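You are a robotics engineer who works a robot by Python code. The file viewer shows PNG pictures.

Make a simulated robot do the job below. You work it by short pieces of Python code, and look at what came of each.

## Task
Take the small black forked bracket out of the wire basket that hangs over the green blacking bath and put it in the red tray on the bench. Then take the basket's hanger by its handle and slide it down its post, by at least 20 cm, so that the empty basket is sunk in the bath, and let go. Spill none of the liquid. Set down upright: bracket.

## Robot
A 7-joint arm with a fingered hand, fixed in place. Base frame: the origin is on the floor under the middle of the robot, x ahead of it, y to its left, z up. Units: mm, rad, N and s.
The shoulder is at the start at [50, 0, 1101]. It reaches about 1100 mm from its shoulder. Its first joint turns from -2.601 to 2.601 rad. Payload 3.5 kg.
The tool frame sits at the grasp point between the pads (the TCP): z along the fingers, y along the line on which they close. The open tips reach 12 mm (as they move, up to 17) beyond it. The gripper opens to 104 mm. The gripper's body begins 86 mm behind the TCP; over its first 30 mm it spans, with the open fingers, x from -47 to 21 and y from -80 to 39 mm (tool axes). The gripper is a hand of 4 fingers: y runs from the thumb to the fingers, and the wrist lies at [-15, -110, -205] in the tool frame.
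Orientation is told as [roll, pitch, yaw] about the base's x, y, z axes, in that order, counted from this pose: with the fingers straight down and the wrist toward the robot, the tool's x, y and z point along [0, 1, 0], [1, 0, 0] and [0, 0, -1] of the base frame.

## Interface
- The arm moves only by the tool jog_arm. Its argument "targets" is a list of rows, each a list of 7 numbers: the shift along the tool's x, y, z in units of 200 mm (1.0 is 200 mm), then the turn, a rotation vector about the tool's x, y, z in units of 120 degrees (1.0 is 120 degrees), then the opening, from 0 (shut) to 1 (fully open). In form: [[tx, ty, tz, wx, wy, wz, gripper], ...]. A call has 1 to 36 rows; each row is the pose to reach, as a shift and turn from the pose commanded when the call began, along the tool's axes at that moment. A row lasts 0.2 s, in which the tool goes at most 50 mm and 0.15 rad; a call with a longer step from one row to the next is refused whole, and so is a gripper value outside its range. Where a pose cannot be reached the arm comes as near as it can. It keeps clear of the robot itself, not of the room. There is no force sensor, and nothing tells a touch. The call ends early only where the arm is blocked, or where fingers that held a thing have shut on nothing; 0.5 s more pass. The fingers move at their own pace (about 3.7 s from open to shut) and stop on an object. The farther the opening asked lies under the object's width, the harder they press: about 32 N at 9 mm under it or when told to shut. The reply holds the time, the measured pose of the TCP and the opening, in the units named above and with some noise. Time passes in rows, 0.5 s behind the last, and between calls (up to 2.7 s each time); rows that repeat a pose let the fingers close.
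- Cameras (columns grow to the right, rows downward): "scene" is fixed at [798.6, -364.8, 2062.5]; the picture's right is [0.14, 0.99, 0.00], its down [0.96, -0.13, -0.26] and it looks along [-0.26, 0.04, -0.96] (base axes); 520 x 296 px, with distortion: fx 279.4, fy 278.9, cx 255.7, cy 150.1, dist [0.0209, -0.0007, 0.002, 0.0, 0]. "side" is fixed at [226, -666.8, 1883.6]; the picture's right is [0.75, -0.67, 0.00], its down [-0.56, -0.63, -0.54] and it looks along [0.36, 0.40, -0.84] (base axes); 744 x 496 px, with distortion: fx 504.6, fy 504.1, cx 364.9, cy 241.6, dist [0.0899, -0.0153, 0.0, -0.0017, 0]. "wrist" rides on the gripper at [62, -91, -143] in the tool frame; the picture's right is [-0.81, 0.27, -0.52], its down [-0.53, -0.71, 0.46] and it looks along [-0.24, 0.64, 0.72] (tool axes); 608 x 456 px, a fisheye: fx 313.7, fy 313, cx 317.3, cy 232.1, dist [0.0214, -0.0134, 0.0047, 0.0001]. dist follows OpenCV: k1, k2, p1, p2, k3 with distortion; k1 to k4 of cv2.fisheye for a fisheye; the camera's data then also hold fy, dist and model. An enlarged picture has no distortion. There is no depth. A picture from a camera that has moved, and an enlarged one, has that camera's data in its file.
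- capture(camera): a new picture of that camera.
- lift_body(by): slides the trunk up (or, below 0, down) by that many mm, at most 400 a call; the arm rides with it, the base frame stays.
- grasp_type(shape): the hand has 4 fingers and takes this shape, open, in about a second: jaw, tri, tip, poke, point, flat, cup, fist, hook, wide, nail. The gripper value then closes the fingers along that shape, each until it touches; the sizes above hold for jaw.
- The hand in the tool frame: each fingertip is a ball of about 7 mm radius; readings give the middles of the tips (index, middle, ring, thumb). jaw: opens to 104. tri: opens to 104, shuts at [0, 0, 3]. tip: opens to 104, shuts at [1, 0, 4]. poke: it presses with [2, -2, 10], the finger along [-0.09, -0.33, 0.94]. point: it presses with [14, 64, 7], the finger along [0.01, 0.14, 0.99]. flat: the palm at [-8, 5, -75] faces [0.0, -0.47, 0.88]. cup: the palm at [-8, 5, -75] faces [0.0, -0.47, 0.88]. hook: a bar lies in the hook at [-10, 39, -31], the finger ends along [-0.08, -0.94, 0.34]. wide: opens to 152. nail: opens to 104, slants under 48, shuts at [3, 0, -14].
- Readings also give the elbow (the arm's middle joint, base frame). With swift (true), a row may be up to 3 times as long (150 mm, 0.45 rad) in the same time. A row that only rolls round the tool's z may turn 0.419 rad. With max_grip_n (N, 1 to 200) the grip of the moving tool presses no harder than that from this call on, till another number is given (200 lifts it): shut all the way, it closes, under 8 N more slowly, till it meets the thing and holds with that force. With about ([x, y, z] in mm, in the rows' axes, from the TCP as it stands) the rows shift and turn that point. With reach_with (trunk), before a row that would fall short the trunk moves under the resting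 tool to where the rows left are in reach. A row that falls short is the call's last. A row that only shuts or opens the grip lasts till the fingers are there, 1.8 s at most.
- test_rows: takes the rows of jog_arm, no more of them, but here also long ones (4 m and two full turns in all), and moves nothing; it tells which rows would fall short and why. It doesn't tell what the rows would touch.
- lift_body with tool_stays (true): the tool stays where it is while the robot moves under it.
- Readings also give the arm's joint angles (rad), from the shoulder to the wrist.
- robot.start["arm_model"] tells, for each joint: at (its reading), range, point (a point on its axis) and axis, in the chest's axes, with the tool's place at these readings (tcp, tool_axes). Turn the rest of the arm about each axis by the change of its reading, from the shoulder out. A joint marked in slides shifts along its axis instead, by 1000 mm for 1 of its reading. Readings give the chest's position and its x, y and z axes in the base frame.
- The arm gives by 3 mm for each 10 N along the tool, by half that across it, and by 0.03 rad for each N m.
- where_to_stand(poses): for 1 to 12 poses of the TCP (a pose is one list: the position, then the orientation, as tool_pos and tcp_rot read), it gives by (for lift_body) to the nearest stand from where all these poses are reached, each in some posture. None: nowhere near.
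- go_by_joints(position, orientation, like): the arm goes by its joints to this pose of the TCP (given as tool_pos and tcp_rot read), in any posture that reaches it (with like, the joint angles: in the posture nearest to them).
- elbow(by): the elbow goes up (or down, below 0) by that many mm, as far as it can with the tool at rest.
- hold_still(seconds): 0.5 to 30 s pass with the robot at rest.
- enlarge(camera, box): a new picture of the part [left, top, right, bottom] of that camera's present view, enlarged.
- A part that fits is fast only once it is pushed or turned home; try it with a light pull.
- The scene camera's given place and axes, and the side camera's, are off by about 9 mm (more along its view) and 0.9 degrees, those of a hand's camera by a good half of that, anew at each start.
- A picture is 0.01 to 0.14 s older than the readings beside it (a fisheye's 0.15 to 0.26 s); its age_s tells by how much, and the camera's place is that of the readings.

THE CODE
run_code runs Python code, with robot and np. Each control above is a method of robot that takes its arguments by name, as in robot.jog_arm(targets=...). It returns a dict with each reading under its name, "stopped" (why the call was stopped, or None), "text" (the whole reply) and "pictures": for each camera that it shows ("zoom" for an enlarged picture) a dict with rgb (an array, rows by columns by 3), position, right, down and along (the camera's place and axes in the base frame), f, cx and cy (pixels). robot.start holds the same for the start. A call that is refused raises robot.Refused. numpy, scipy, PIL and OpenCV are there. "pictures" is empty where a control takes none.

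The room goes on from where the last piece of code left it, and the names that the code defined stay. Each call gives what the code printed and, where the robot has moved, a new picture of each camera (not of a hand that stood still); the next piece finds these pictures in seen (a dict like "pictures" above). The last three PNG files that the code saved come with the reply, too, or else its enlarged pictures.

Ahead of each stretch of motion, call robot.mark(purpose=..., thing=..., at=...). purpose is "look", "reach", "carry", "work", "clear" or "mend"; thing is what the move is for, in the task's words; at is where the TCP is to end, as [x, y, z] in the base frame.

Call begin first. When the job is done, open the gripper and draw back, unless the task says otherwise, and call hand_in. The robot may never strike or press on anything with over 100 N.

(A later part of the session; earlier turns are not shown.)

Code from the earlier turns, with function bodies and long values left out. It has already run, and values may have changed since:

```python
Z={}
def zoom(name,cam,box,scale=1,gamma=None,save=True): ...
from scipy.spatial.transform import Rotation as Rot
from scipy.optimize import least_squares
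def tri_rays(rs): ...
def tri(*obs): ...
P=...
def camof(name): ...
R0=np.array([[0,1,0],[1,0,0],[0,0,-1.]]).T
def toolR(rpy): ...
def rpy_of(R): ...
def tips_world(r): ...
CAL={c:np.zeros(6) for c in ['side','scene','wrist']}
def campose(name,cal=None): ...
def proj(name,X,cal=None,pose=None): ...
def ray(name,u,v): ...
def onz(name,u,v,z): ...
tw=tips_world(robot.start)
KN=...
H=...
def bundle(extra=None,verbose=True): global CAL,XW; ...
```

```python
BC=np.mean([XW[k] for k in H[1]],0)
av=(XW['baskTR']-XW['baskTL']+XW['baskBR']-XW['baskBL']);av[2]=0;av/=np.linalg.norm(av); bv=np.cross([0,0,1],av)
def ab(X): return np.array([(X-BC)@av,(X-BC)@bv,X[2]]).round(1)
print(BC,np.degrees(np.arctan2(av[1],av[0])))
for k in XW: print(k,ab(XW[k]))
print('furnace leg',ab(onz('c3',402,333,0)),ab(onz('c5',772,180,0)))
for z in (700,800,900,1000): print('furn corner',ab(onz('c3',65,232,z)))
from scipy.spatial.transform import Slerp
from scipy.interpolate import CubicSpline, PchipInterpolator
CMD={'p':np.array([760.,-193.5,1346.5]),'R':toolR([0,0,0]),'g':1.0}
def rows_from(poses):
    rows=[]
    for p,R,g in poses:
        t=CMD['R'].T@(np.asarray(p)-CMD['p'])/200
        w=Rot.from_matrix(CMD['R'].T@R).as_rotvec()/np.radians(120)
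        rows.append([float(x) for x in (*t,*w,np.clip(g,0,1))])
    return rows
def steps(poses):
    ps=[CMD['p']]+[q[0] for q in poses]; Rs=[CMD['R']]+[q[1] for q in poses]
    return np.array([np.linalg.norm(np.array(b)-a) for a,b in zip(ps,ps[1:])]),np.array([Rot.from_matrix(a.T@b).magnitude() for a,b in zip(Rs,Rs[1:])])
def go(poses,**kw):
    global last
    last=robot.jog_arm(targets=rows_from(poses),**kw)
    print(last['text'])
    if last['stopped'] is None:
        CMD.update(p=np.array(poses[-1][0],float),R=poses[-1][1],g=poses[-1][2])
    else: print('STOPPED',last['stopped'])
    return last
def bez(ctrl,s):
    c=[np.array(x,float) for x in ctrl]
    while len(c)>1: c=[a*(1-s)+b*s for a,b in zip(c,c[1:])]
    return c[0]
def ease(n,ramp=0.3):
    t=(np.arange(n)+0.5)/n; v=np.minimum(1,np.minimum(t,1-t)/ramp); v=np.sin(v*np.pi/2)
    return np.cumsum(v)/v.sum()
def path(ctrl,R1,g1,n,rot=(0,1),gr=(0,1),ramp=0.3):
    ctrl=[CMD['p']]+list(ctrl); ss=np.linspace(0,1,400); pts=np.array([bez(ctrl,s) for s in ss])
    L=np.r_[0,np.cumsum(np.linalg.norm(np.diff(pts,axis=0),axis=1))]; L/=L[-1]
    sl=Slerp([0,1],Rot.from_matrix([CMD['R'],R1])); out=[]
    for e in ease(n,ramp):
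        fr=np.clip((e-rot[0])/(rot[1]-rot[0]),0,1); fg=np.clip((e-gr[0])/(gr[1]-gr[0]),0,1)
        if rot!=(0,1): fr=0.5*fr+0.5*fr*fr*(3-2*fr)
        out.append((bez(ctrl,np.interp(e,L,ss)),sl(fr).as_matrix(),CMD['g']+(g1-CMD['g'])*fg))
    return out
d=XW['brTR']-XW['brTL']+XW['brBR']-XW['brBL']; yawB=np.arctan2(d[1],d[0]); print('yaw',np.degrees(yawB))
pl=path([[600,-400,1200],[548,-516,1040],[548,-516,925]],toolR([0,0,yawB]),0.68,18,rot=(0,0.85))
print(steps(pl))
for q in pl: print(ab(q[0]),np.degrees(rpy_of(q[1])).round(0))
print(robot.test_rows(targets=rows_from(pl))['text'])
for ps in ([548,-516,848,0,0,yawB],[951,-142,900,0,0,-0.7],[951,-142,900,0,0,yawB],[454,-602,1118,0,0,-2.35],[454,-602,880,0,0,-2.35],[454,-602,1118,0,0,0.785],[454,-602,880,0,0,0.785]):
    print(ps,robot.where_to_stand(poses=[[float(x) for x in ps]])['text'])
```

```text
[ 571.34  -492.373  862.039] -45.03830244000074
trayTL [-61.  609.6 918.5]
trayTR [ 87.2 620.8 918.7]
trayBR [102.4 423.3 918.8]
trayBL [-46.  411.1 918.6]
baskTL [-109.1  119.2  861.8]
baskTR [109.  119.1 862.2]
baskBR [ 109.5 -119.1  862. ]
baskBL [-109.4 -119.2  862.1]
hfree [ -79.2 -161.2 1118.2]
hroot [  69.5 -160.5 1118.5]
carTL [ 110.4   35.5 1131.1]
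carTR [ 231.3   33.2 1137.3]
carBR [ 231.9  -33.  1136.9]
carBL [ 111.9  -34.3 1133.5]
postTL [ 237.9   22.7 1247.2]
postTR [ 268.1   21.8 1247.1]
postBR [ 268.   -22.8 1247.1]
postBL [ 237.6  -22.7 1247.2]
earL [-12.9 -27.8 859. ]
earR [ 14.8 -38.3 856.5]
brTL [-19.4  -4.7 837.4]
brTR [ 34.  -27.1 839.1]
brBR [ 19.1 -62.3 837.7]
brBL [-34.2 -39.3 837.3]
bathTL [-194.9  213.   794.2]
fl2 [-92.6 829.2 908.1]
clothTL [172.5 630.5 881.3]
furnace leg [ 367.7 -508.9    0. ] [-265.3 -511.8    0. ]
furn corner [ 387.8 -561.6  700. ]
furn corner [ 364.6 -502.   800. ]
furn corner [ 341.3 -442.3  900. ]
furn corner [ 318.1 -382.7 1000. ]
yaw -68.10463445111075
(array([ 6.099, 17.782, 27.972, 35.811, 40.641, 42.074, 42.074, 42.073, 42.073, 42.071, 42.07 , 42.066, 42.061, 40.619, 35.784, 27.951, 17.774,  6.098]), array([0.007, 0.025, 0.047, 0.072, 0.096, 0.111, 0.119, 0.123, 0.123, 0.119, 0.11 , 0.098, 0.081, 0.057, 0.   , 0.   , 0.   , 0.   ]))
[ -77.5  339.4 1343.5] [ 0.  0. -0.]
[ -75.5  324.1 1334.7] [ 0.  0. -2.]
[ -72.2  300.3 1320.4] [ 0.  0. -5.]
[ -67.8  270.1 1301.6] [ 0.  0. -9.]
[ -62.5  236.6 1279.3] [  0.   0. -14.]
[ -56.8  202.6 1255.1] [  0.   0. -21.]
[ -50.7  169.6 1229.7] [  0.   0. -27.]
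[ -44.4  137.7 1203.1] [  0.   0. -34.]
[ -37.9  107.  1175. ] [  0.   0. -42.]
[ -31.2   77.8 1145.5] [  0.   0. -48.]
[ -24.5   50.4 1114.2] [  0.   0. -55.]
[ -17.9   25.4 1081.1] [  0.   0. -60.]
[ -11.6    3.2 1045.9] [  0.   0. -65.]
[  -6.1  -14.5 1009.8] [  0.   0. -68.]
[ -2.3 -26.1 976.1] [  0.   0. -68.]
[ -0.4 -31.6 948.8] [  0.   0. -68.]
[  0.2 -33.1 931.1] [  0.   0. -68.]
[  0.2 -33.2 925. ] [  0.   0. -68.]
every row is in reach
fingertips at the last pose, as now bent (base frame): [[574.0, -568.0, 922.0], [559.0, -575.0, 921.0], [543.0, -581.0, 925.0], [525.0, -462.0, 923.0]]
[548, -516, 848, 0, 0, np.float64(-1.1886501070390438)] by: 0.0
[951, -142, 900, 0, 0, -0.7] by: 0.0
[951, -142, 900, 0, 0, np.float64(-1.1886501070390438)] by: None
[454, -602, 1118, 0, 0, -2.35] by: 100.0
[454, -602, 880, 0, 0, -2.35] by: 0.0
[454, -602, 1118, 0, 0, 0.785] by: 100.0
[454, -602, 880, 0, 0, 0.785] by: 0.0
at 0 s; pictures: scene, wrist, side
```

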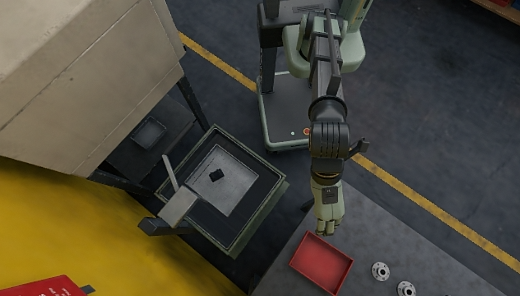

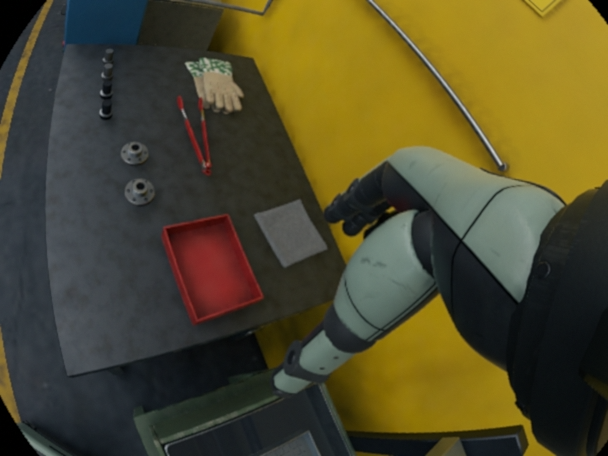

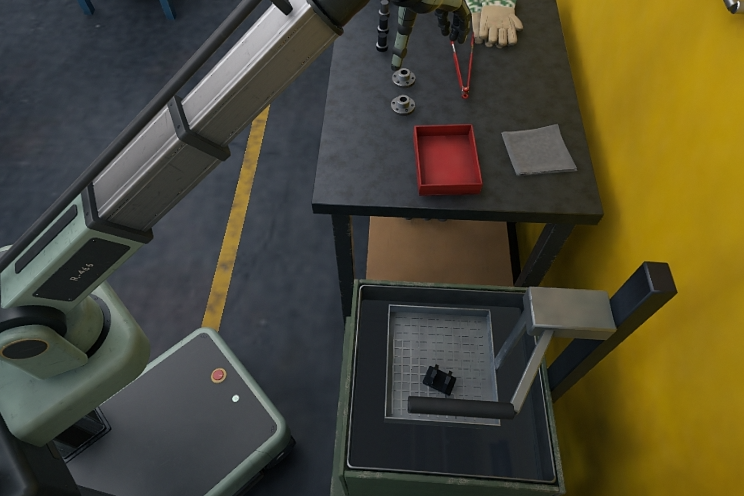

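```python
robot.mark(purpose='reach',thing='small black forked bracket',at=[548,-516,850])
r=robot.grasp_type(shape='tri'); print(r['text'])
pl=path([[600,-400,1200],[548,-516,1040],[548,-516,920]],toolR([0,0,yawB]),0.68,18,rot=(0,0.85))
r=go(pl)
r_pre=r
```

```text
clock: 0.9
tool_pos: [760.3, -193.1, 1346.3]
tcp_rot: [0.0, 0.001, -0.001]
gripper_width: 102.1
shape: tri
fingertips: [[7.4, 57.7, 2.9], [-8.8, 59.2, 4.4], [-25.0, -7.2, -49.7], [0.3, -59.1, 2.1]]
joint angles: [0.335, 2.189, 0.171, 0.208, 0.199, -1.569, -0.272]
elbow: [574.5, -182.5, 1495.0]
trunk travel left (down, up): [-586.0, 124.0]
chest position: [-0.3, 0.9, 1102.0]
chest axes: [[1.0, 0.0, 0.0003], [0.0, 1.0, -0.0001], [-0.0003, 0.0001, 1.0]]
clock: 5.5
tool_pos: [546.8, -515.3, 921.7]
tcp_rot: [0.0, 0.0, -1.187]
gripper_width: 72.1
shape: tri
fingertips: [[8.6, 42.2, 4.1], [-8.9, 42.1, 3.4], [-24.6, -7.4, -56.0], [-0.8, -43.0, 3.3]]
joint angles: [0.759, 1.611, 0.089, 0.12, -0.297, -1.026, 0.504]
elbow: [415.9, -351.3, 1120.5]
joints allow a turn about the tool's z of: [1.745, -2.443]
trunk travel left (down, up): [-586.0, 124.0]
chest position: [-0.5, 0.5, 1102.0]
chest axes: [[1.0, 0.0, 0.0005], [0.0, 1.0, 0.0002], [-0.0005, -0.0002, 1.0]]
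at 6 s; pictures: scene, wrist, side
```

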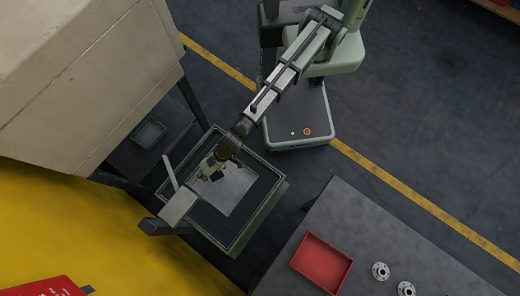

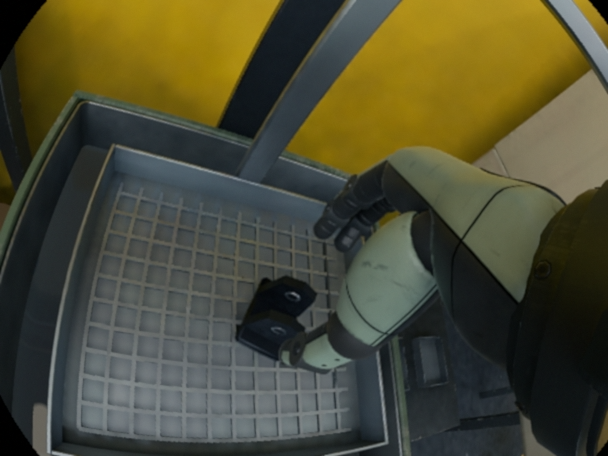

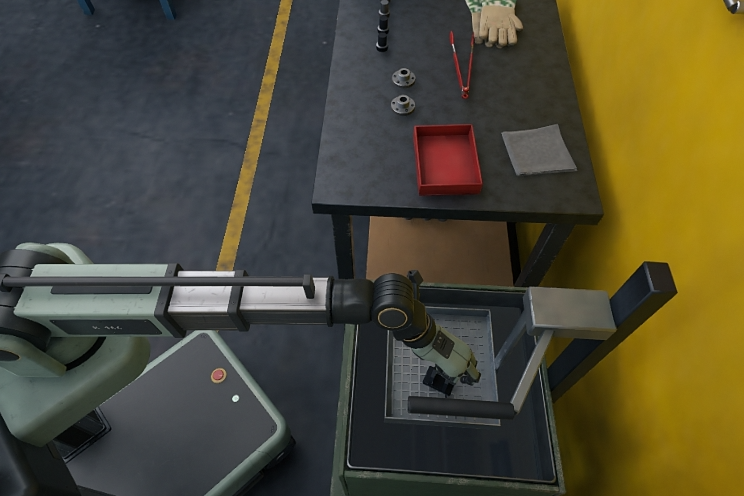

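```python
zoom('w5','wrist',[220,260,335,375],2,0.5)
zoom('w6','wrist',[40,120,400,456],2,0.7)
zoom('s8','side',[410,345,495,405],2,0.5)
for k in H[1]: print(k,proj('w6',XW[k]))
for k in ['earL','earR','brTL','brTR','brBR','brBL']: print(k,proj('w5',XW[k]))
print(proj('s8',tips_world(r_pre)))
```

```text
w5 (608, 608, 3) 1460.1 510.6 -130.7
w6 (608, 608, 3) 228.4 489.7 117.9
s8 (500, 744, 3) 4248.1 -360.2 -864.1
baskTL [242.88 828.31]
baskTR [605.781  86.38 ]
baskBR [1034.498  211.785]
baskBL [1094.171  616.803]
earL [556.066 710.391]
earR [670.411 368.575]
brTL [146.873 848.256]
brTR [464.793 199.04 ]
brBR [825.759 413.922]
brBL [ 579.037 1063.799]
[[970.144 468.133]
 [916.22  601.999]
 [516.219 360.924]
 [249.398 218.534]]
at 6 s; pictures: w5.png, w6.png, s8.png
```

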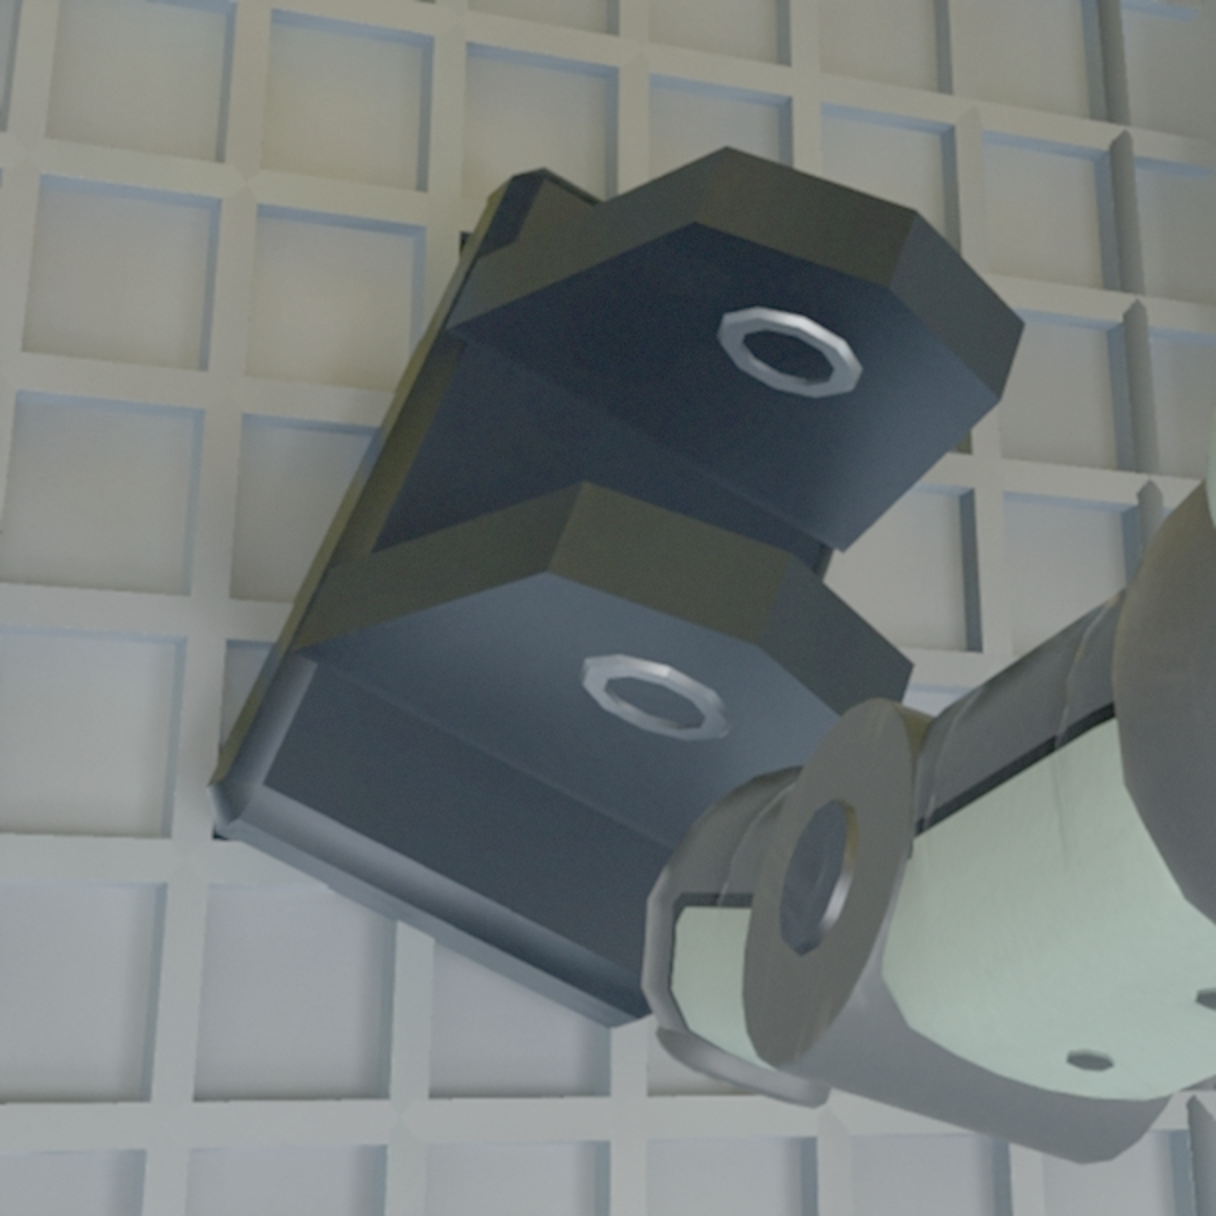

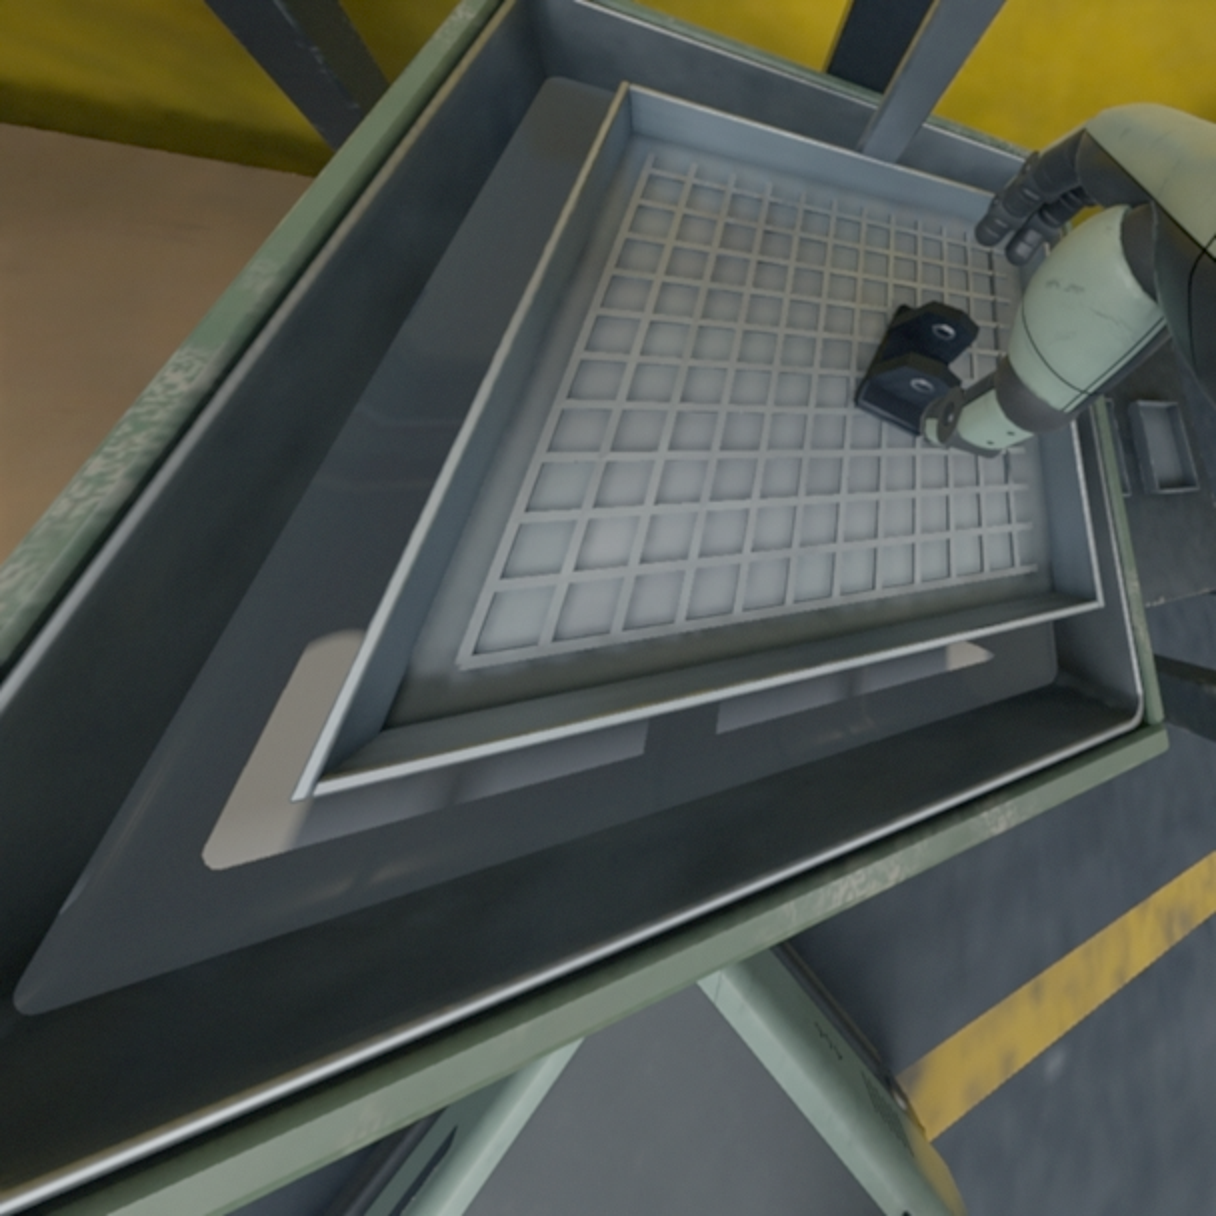

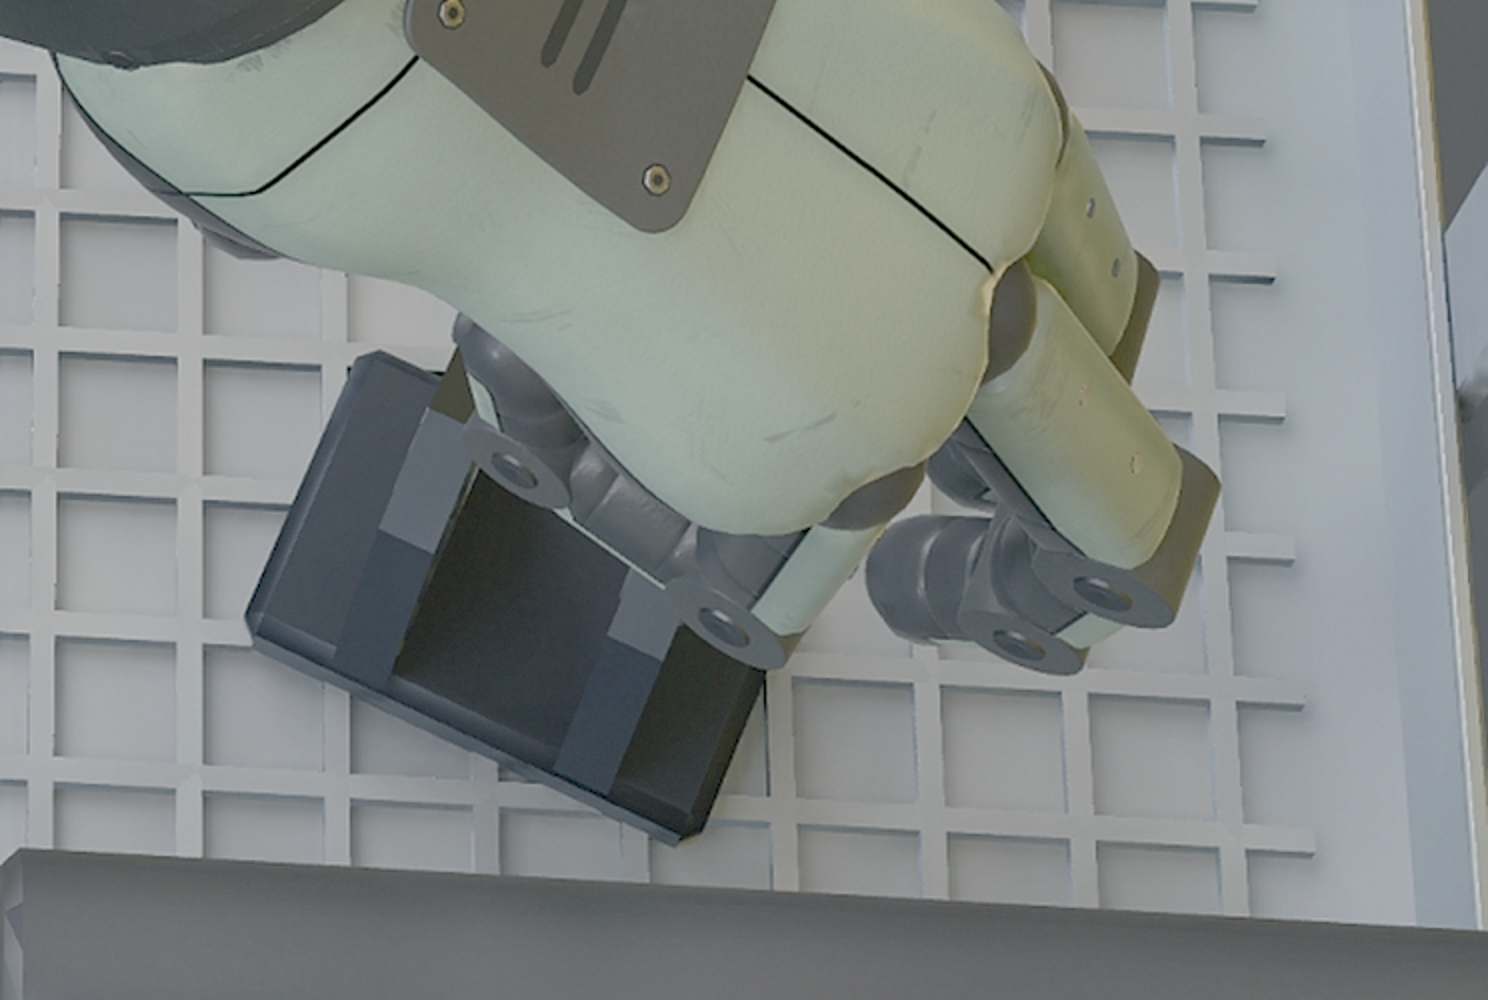

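```python
for k in ['earL','earR','brTL','brTR','brBR','brBL','carTL','carTR','carBR','carBL']: P.pop(k)
P.update({
'Lsh+o':[('s3',324,74),('w5',549,572)],
'Lsh+i':[('s3',362,92),('w5',585,482)],
'Lap_o':[('s3',296,136),('w5',757,645)],
'Lap_i':[('s3',337,154),('w5',791,552)],
'Lsh-i':[('s3',301,240),('w5',913,665),('c4',497,155)],
'Rsh+i':[('s3',486,149),('w5',696,222)],
'Rsh+o':[('s3',524,167),('w5',727,147)],
'Rap_i':[('s3',460,210),('w5',890,290)],
'Rap_o':[('s3',501,229),('w5',916,211)],
'Rsh-i':[('s3',424,298),('w5',999,399),('c4',388,216)],
'Rsh-o':[('s3',464,317),('w5',1024,324),('c4',356,233)],
'Rba-i':[('s3',385,394),('w5',845,551)],
'Rba+i':[('c4',501,405),('w5',447,328)],
'Lba+o':[('c4',637,330),('w5',296,650)],
'grid0':[('s7',443,764),('w6',458,666)],
})
P['baskTL']+=[('w6',292,800)];P['baskTR']+=[('w6',622,82)];P['baskBL']+=[('w6',1103,606)]
P['bathBL']=[('w6',1168,742),('c5',858,90)]
P.pop('bathBL')
tw2=tips_world(r_pre)
KN+=[('s8',925,578,tw2[1]),('w6',990,232,tw2[0]),('w6',1019,250,tw2[1])]
H+=[['Lsh+o','Lsh+i','Lsh-i','Rsh+i','Rsh+o','Rsh-i','Rsh-o']]
bundle()
for n,u,v,X in KN: print(n,u,v,proj(n,X))
```

```text
cost 36.70733935857192 103
side [-2.67   2.396  7.297] [-0.14  -0.614  0.068]
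scene [ 0.558 -1.013 -2.935] [ 0.591 -0.652 -0.077]
wrist [ 0.003  0.571 -4.885] [-0.257 -0.061 -0.132]
trayTL [955.5 -20.8 920.2] [1.6 1.3 2.2] [0.4, 0.5, 0.2]
trayTR [1068.4 -117.5  920.4] [1.7 1.4 2.2] [0.7, 0.1, 0.8]
trayBR [ 939.9 -268.   920.5] [1.3 1.1 2.1] [0.3, 0.4, 0.1]
trayBL [ 826.2 -171.8  920.3] [1.2 1.1 2.2] [1.7, 2.8, 2.6]
baskTL [ 574.9 -334.1  865.1] [0.6 0.7 1.5] [0.9, 0.6, 0.7, 0.3, 0.3]
baskTR [ 729.4 -488.1  865.7] [0.8 1.  1.4] [0.5, 0.7, 0.4, 0.6, 0.3]
baskBR [ 561.1 -657.7  865.7] [0.9 1.2 1.6] [0.7, 0.4, 0.4]
baskBL [ 406.1 -502.8  865.6] [0.9 1.1 1.5] [0.4, 0.4, 0.1]
hfree [ 398.5 -553.2 1122. ] [0.9 1.1 1.8] [0.3, 0.3]
hroot [ 504.3 -657.9 1122.3] [1.1 1.1 1.8] [0.9, 0.9]
postTL [ 753.5 -646.9 1249.9] [1.7 1.1 2.1] [0.2, 0.2]
postTR [ 774.3 -668.9 1249.9] [1.7 1.1 2.1] [0.0, 0.0]
postBR [ 742.7 -700.4 1249.9] [1.7 1.1 2.1] [0.2, 0.2]
postBL [ 721.2 -678.9 1250. ] [1.6 1.1 2.1] [0.7, 0.7]
bathTL [ 580.4 -207.4  797.3] [1.3 1.3 4.3] [0.5, 0.5]
fl2 [1088.   156.5  909.8] [2.8 2.5 4. ] [0.1, 0.1]
clothTL [1135.9 -170.9  882.6] [2.9 1.7 3.6] [0.5, 0.5]
Lsh+o [ 550.5 -497.5  879.5] [0.7 0.9 1.3] [0.0, 0.0]
Lsh+i [ 553.1 -503.9  879.4] [0.7 0.9 1.3] [0.1, 0.1]
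Lap_o [ 537.6 -502.7  885.3] [0.7 1.  1.6] [0.0, 0.0]
Lap_i [ 540.3 -509.3  885.3] [0.7 1.  1.6] [0.1, 0.1]
Lsh-i [ 527.3 -514.4  879.4] [0.6 0.9 1.3] [0.2, 0.1, 0.2]
Rsh+i [ 561.4 -524.4  879.4] [0.7 1.  1.3] [0.0, 0.0]
Rsh+o [ 564.  -530.7  879.4] [0.7 1.  1.3] [0.1, 0.1]
Rap_i [ 548.5 -529.4  885.8] [0.7 1.  1.6] [0.2, 0.2]
Rap_o [ 551.3 -536.1  885.5] [0.7 1.  1.6] [0.2, 0.2]
Rsh-i [ 535.7 -535.   879.4] [0.7 0.9 1.3] [0.2, 0.1, 0.2]
Rsh-o [ 538.2 -541.3  879.4] [0.7 1.  1.3] [0.1, 0.1, 0.1]
Rba-i [ 530.  -537.3  843.8] [0.7 1.  1.7] [0.1, 0.1]
Rba+i [ 566.9 -522.4  843.6] [0.8 1.3 2.8] [0.2, 0.2]
Lba+o [ 555.8 -495.9  842.3] [0.8 1.3 3.4] [0.1, 0.1]
grid0 [ 574.8 -353.4  835.1] [0.8 1.1 3.9] [0.9, 0.9]
s6 868 402 [869.516 401.246]
s6 965 466 [966.739 462.138]
s6 1063 497 [1065.767  500.894]
s6 266 812 [262.657 804.498]
w3 135 338 [131.629 336.189]
w3 245 412 [235.895 406.133]
w2 222 362 [223.368 322.116]
s8 925 578 [910.182 572.691]
w6 990 232 [989.84  234.955]
w6 1019 250 [1020.844  254.535]
at 6 s; pictures: none, as the robot has not moved
```

```python
cB=(XW['Lap_o']+XW['Rap_o'])/2; d=XW['Rsh+o']-XW['Lsh+o']+XW['Rap_o']-XW['Lap_o']; print(cB,np.degrees(np.arctan2(d[1],d[0])))
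robot.mark(purpose='reach',thing='small black forked bracket',at=[545,-520,863])
G=np.array([545.4,-519.9,862.5])
pl=path([[G[0],G[1],895],G],CMD['R'],0.55,5,ramp=0.4)
pl.append((G,CMD['R'],0.0))
r=go(pl,max_grip_n=25); r_gr=r
```

```text
[ 544.428 -519.401  885.425] -67.78975452939068
clock: 9.1
tool_pos: [545.0, -519.5, 863.2]
tcp_rot: [0.0, 0.0, -1.187]
gripper_width: 25.4
shape: tri
fingertips: [[8.8, 19.1, 4.1], [-9.2, 19.5, 4.3], [-24.9, -6.8, -61.2], [0.5, -26.1, 3.1]]
joint angles: [0.766, 1.517, 0.091, 0.12, -0.311, -0.935, 0.531]
elbow: [416.0, -354.1, 1074.2]
joints allow a turn about the tool's z of: [1.92, -2.618]
trunk travel left (down, up): [-586.0, 124.0]
chest position: [-0.6, 0.5, 1102.0]
chest axes: [[1.0, 0.0, 0.0006], [0.0, 1.0, 0.0003], [-0.0006, -0.0003, 1.0]]
at 9 s; pictures: scene, wrist, side
```

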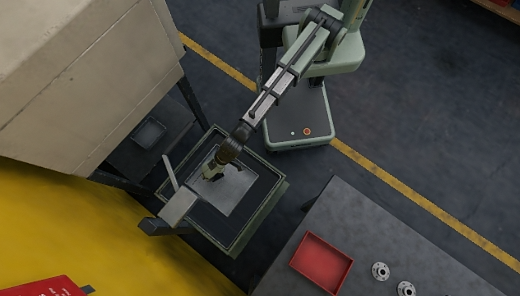

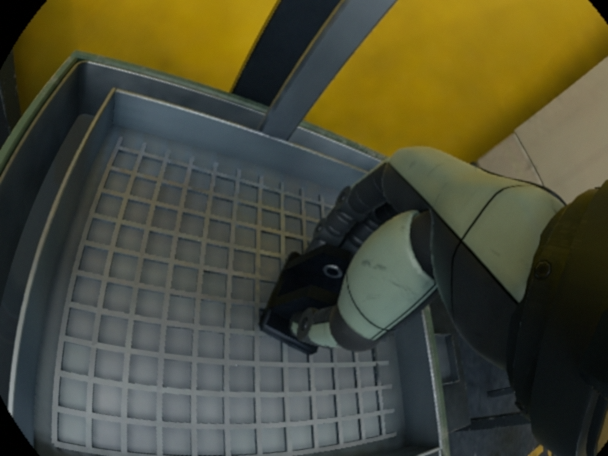

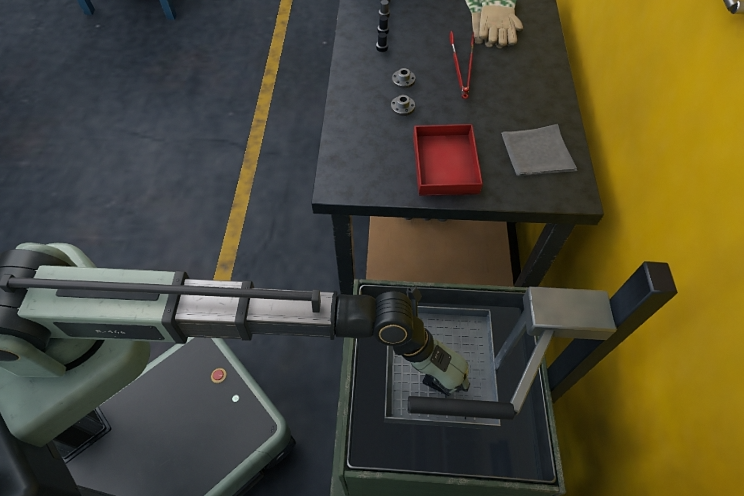

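```python
zoom('w7','wrist',[245,215,385,365],2,0.45)
zoom('s9','side',[410,350,485,405],1,0.5)
zoom('s10','side',[405,118,490,200],2,0.8)
for k in XW:
    if k[0] in 'LR': print(k,proj('w7',XW[k]),proj('s9',XW[k]))
print(proj('w7',tips_world(r_gr)))
```

```text
w7 (608, 608, 3) 1182.4 313.3 65.3
s9 (500, 744, 3) 4636.6 -381.8 -988.9
s10 (500, 744, 3) 3094.1 -132.3 754.2
Lsh+o [535.913 614.577] [266.872 130.377]
Lsh+i [565.903 527.574] [296.111 143.801]
Lap_o [755.493 690.161] [245.693 177.356]
Lap_i [780.585 596.856] [276.382 191.201]
Lsh-i [889.958 721.554] [248.321 256.337]
Rsh+i [654.15 278.93] [390.347 187.43 ]
Rsh+o [678.526 210.183] [419.665 201.014]
Rap_i [854.098 343.991] [369.862 234.038]
Rap_o [871.234 270.18 ] [401.105 248.554]
Rsh-i [948.234 466.07 ] [343.959 300.925]
Rsh-o [965.228 395.98 ] [373.413 315.044]
Rba-i [752.922 643.357] [313.729 374.045]
Rba+i [373.503 415.332] [379.81  216.222]
Lba+o [240.67 721.12] [260.687 164.414]
[[ 596.676  331.288]
 [ 770.114  437.883]
 [1502.968  529.757]
 [ 517.58   878.251]]
at 9 s; pictures: w7.png, s9.png, s10.png
```

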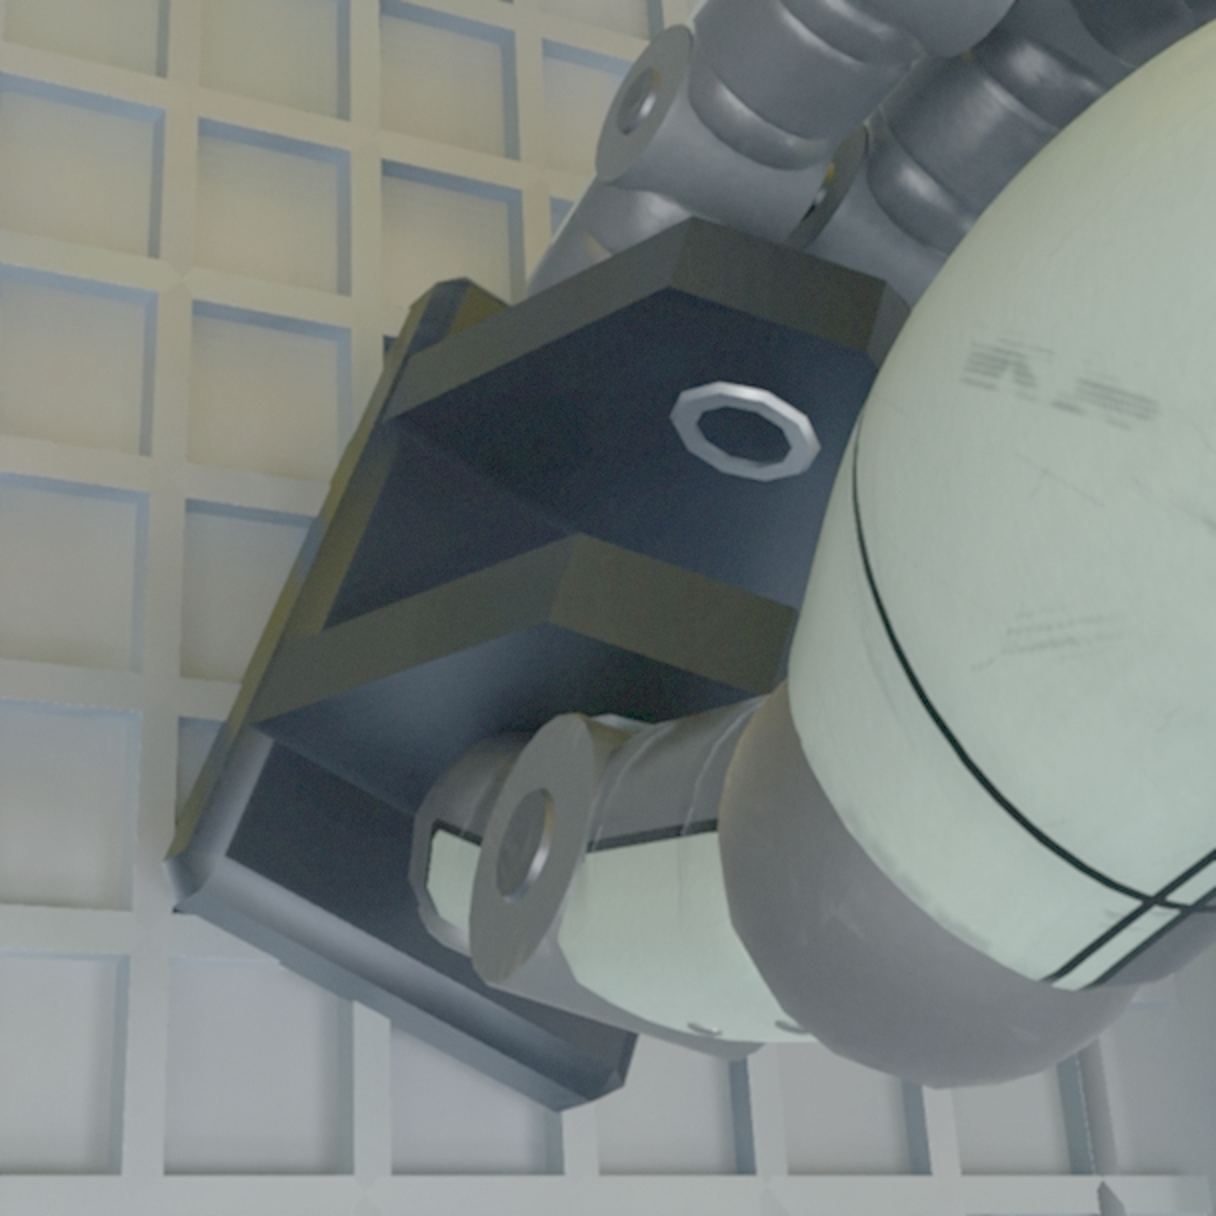

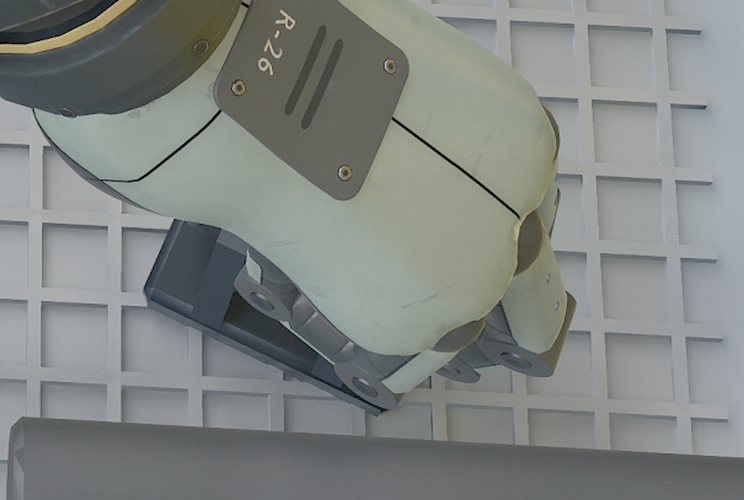

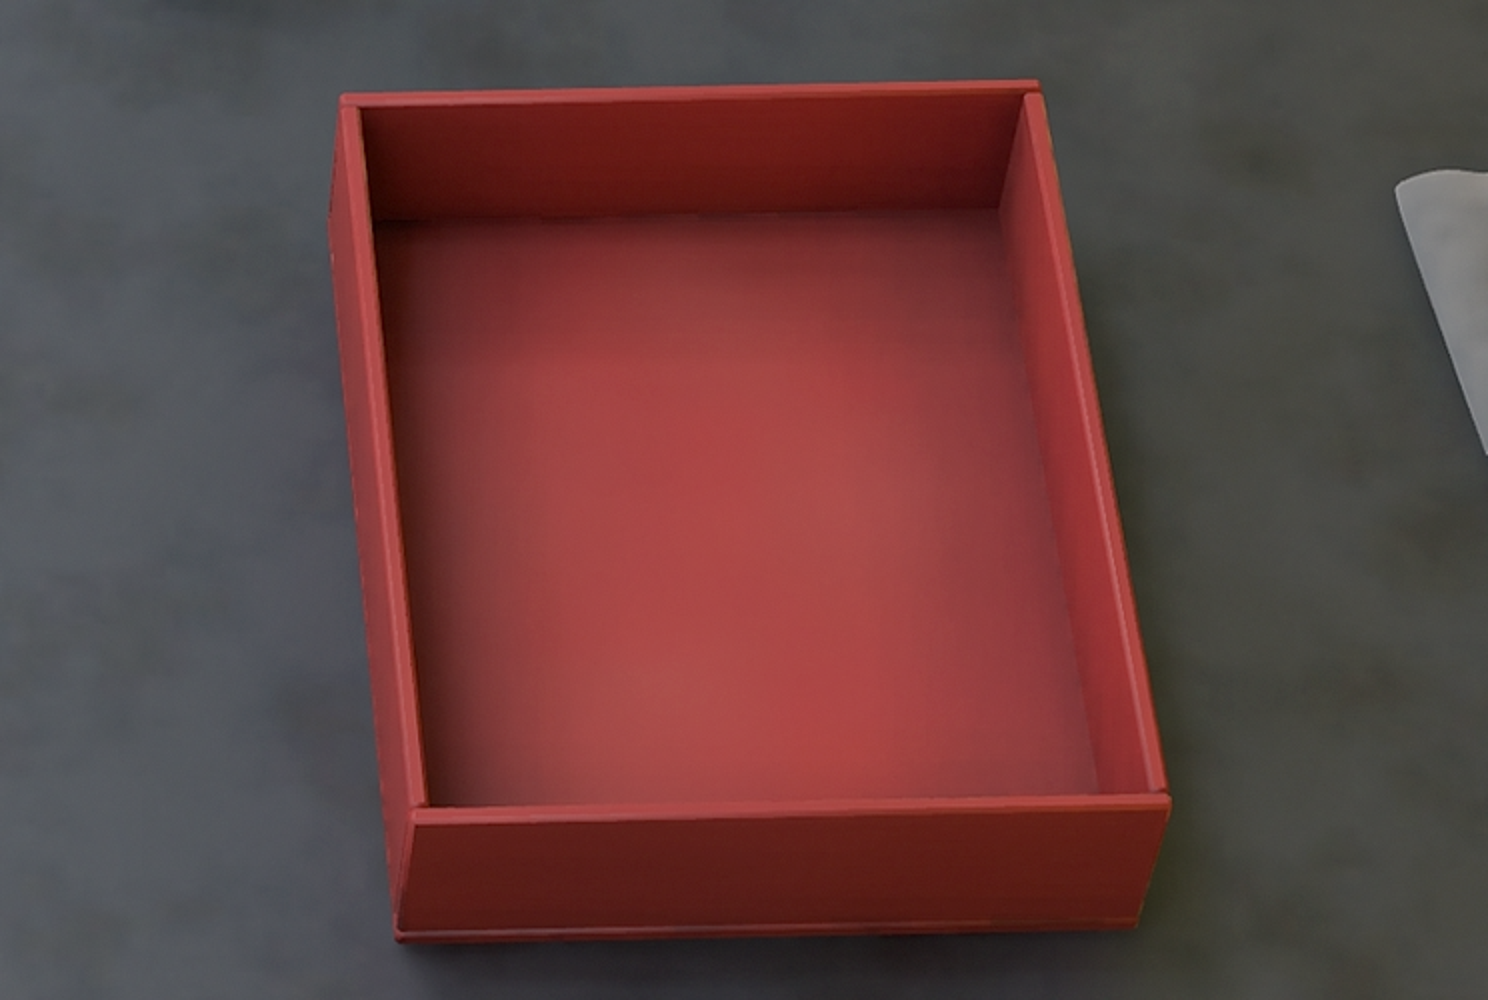

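```python
def zon(name,u,v,xy):
    o,d=ray(name,u,v); t=((np.array(xy[:2])-o[:2])@d[:2])/(d[:2]@d[:2]); X=o+t*d; return X[2],np.linalg.norm(X[:2]-xy[:2])
top=onz('s10',1025,94,920.4); print(top,zon('s10',999,207,top))
top=onz('s10',1171,807,920.4); print(top,zon('s10',1137,928,top),zon('s10',1139,917,top))
top=onz('s10',413,815,920.4); print(top,zon('s10',398,943,top),zon('s10',399,930,top))
print(tri(('s10',999,207),('w1',373,139)))
# plate end face
yv=np.array([np.cos(yawB),np.sin(yawB),0])
def onplane(name,u,v,p0,n):
    o,d=ray(name,u,v); return o+d*((p0-o)@n)/(d@n)
for uv in [(440,940),(445,922),(452,905),(470,880)]: print(uv,onplane('w5',*uv,cB-30*yv,yv),(onz('w5',*uv,843.5)-cB)@yv)
TC=np.mean([XW[k] for k in H[0]],0); d=XW['trayTR']-XW['trayTL']+XW['trayBR']-XW['trayBL']; yawT=np.arctan2(d[1],d[0]); print(TC,np.degrees(yawT))
pl=path([[G[0],G[1],1010],[540,-470,1060],[880,-190,1070],[TC[0],TC[1],1060],[TC[0],TC[1],945]],toolR([0,0,yawT]),0.0,20,rot=(0.12,0.85))
print(steps(pl))
for q in pl: print(ab(q[0]),np.degrees(rpy_of(q[1])).round(0))
print(robot.test_rows(targets=rows_from(pl+[(np.array([TC[0],TC[1],900]),pl[-1][1],0)]))['text'])
```

```text
[1063.013 -118.494  920.4  ] (np.float64(886.5877523014361), np.float64(0.05371613205913709))
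[ 939.385 -268.686  920.4  ] (np.float64(881.8707304598922), np.float64(0.3085779818963032)) (np.float64(885.3709189085707), np.float64(0.0728132549749827))
[ 827.276 -170.574  920.4  ] (np.float64(879.4114664753907), np.float64(0.35386850666943104)) (np.float64(883.6596756497487), np.float64(0.21276170551160373))
(array([1064.915, -118.034,  885.851]), [1.0, 1.0])
(440, 940) [ 531.447 -492.286  836.513] -32.02446601516087
(445, 922) [ 532.881 -491.71   841.081] -30.71503672472624
(452, 905) [ 534.108 -491.217  845.507] -29.394687938664617
(470, 880) [ 535.559 -490.634  852.565] -27.176487073932996
[ 947.485 -144.523  920.355] -40.42653719242363
(array([ 5.901, 17.296, 27.5  , 35.738, 41.497, 44.675, 45.157, 45.185, 45.195, 45.198, 45.199, 45.199, 45.197, 45.19 , 44.784, 41.635, 35.509, 27.354, 17.285,
        5.901]), array([0.   , 0.   , 0.   , 0.001, 0.024, 0.035, 0.042, 0.048, 0.051, 0.053, 0.052, 0.05 , 0.045, 0.039, 0.031, 0.012, 0.   , 0.   , 0.   , 0.   ]))
[  1.1 -37.8 868.4] [  0.   0. -68.]
[  0.8 -37.3 885.7] [  0.   0. -68.]
[ -0.6 -34.6 913. ] [  0.   0. -68.]
[ -3.5 -24.  947. ] [  0.   0. -68.]
[ -7.1   1.2 979.8] [  0.   0. -67.]
[  -9.5   38.6 1004.2] [  0.   0. -65.]
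[ -10.4   80.6 1020.6] [  0.   0. -62.]
[ -10.2  124.4 1031.8] [  0.   0. -60.]
[  -9.   168.9 1039.6] [  0.   0. -57.]
[  -7.1  213.7 1044.8] [  0.   0. -54.]
[  -4.6  258.8 1047.9] [  0.   0. -51.]
[  -1.6  303.9 1048.8] [  0.   0. -48.]
[   1.9  348.9 1047.4] [  0.   0. -45.]
[   5.9  393.7 1043.1] [  0.   0. -43.]
[  10.3  437.4 1034.2] [  0.   0. -41.]
[  14.6  475.7 1018.4] [  0.   0. -40.]
[ 18.  501.1 993.8] [  0.   0. -40.]
[ 19.4 510.2 968.1] [  0.   0. -40.]
[ 19.6 511.9 950.9] [  0.   0. -40.]
[ 19.7 512.  945. ] [  0.   0. -40.]
every row is in reach
fingertips at the last pose, as now bent (base frame): [[967.0, -150.0, 896.0], [955.0, -164.0, 896.0], [925.0, -159.0, 961.0], [927.0, -128.0, 897.0]]
at 9 s; pictures: scene, wrist, side
```

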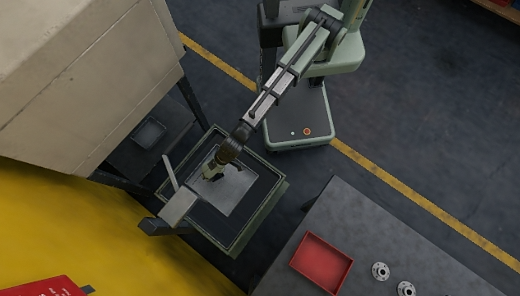

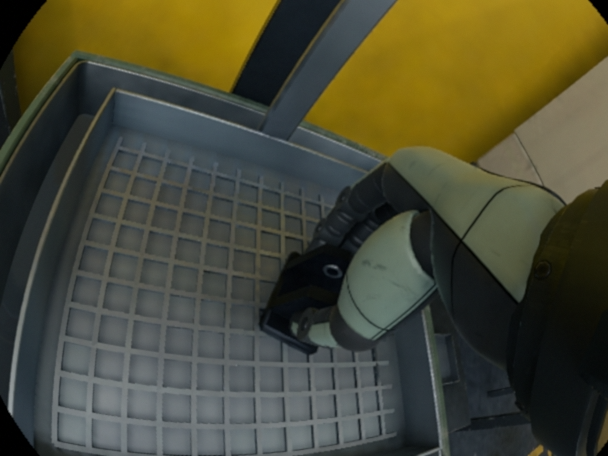

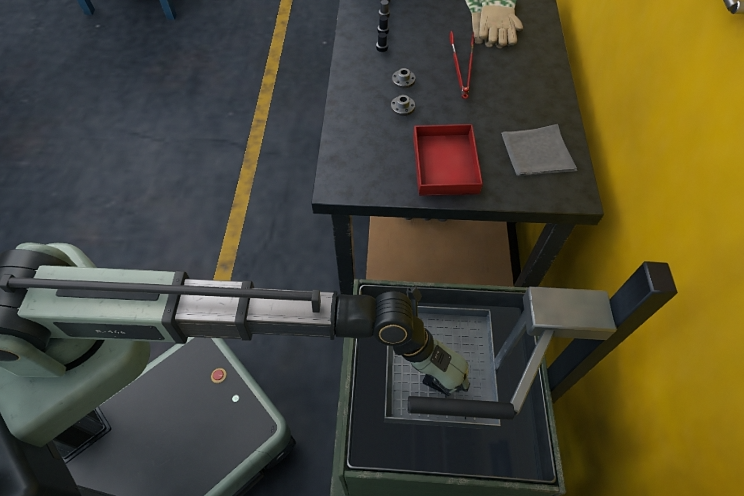

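```python
robot.mark(purpose='carry',thing='small black forked bracket',at=[947,-145,914])
pl=path([[G[0],G[1],1000],[540,-470,1040],[880,-190,1050],[TC[0],TC[1],1050],[TC[0],TC[1],935]],toolR([0,0,yawT]),0.0,20,rot=(0.12,0.85))
r=go(pl); r_tr=r
zoom('w8','wrist',[245,215,385,365],2,0.45)
zoom('s11','side',[405,118,490,200],2,0.7)
```

```text
clock: 14.2
tool_pos: [946.6, -143.7, 935.7]
tcp_rot: [0.002, 0.002, -0.707]
gripper_width: 24.7
shape: tri
fingertips: [[8.8, 19.1, 4.1], [-9.2, 19.5, 4.3], [-24.8, -4.9, -65.4], [0.5, -26.1, 3.1]]
joint angles: [0.105, 1.621, 0.19, 0.218, -0.389, -1.1, 0.688]
elbow: [753.3, -76.2, 1138.6]
joints allow a turn about the tool's z of: [0.698, -1.571]
trunk travel left (down, up): [-586.0, 124.0]
chest position: [0.4, -0.6, 1101.0]
chest axes: [[1.0, 0.0, -0.0003], [0.0, 1.0, -0.0002], [0.0003, 0.0002, 1.0]]
w8 (608, 608, 3) 1182.4 313.3 65.3
s11 (500, 744, 3) 3094.1 -132.3 754.2
at 14 s; pictures: scene, wrist, side, w8.png, s11.png
```

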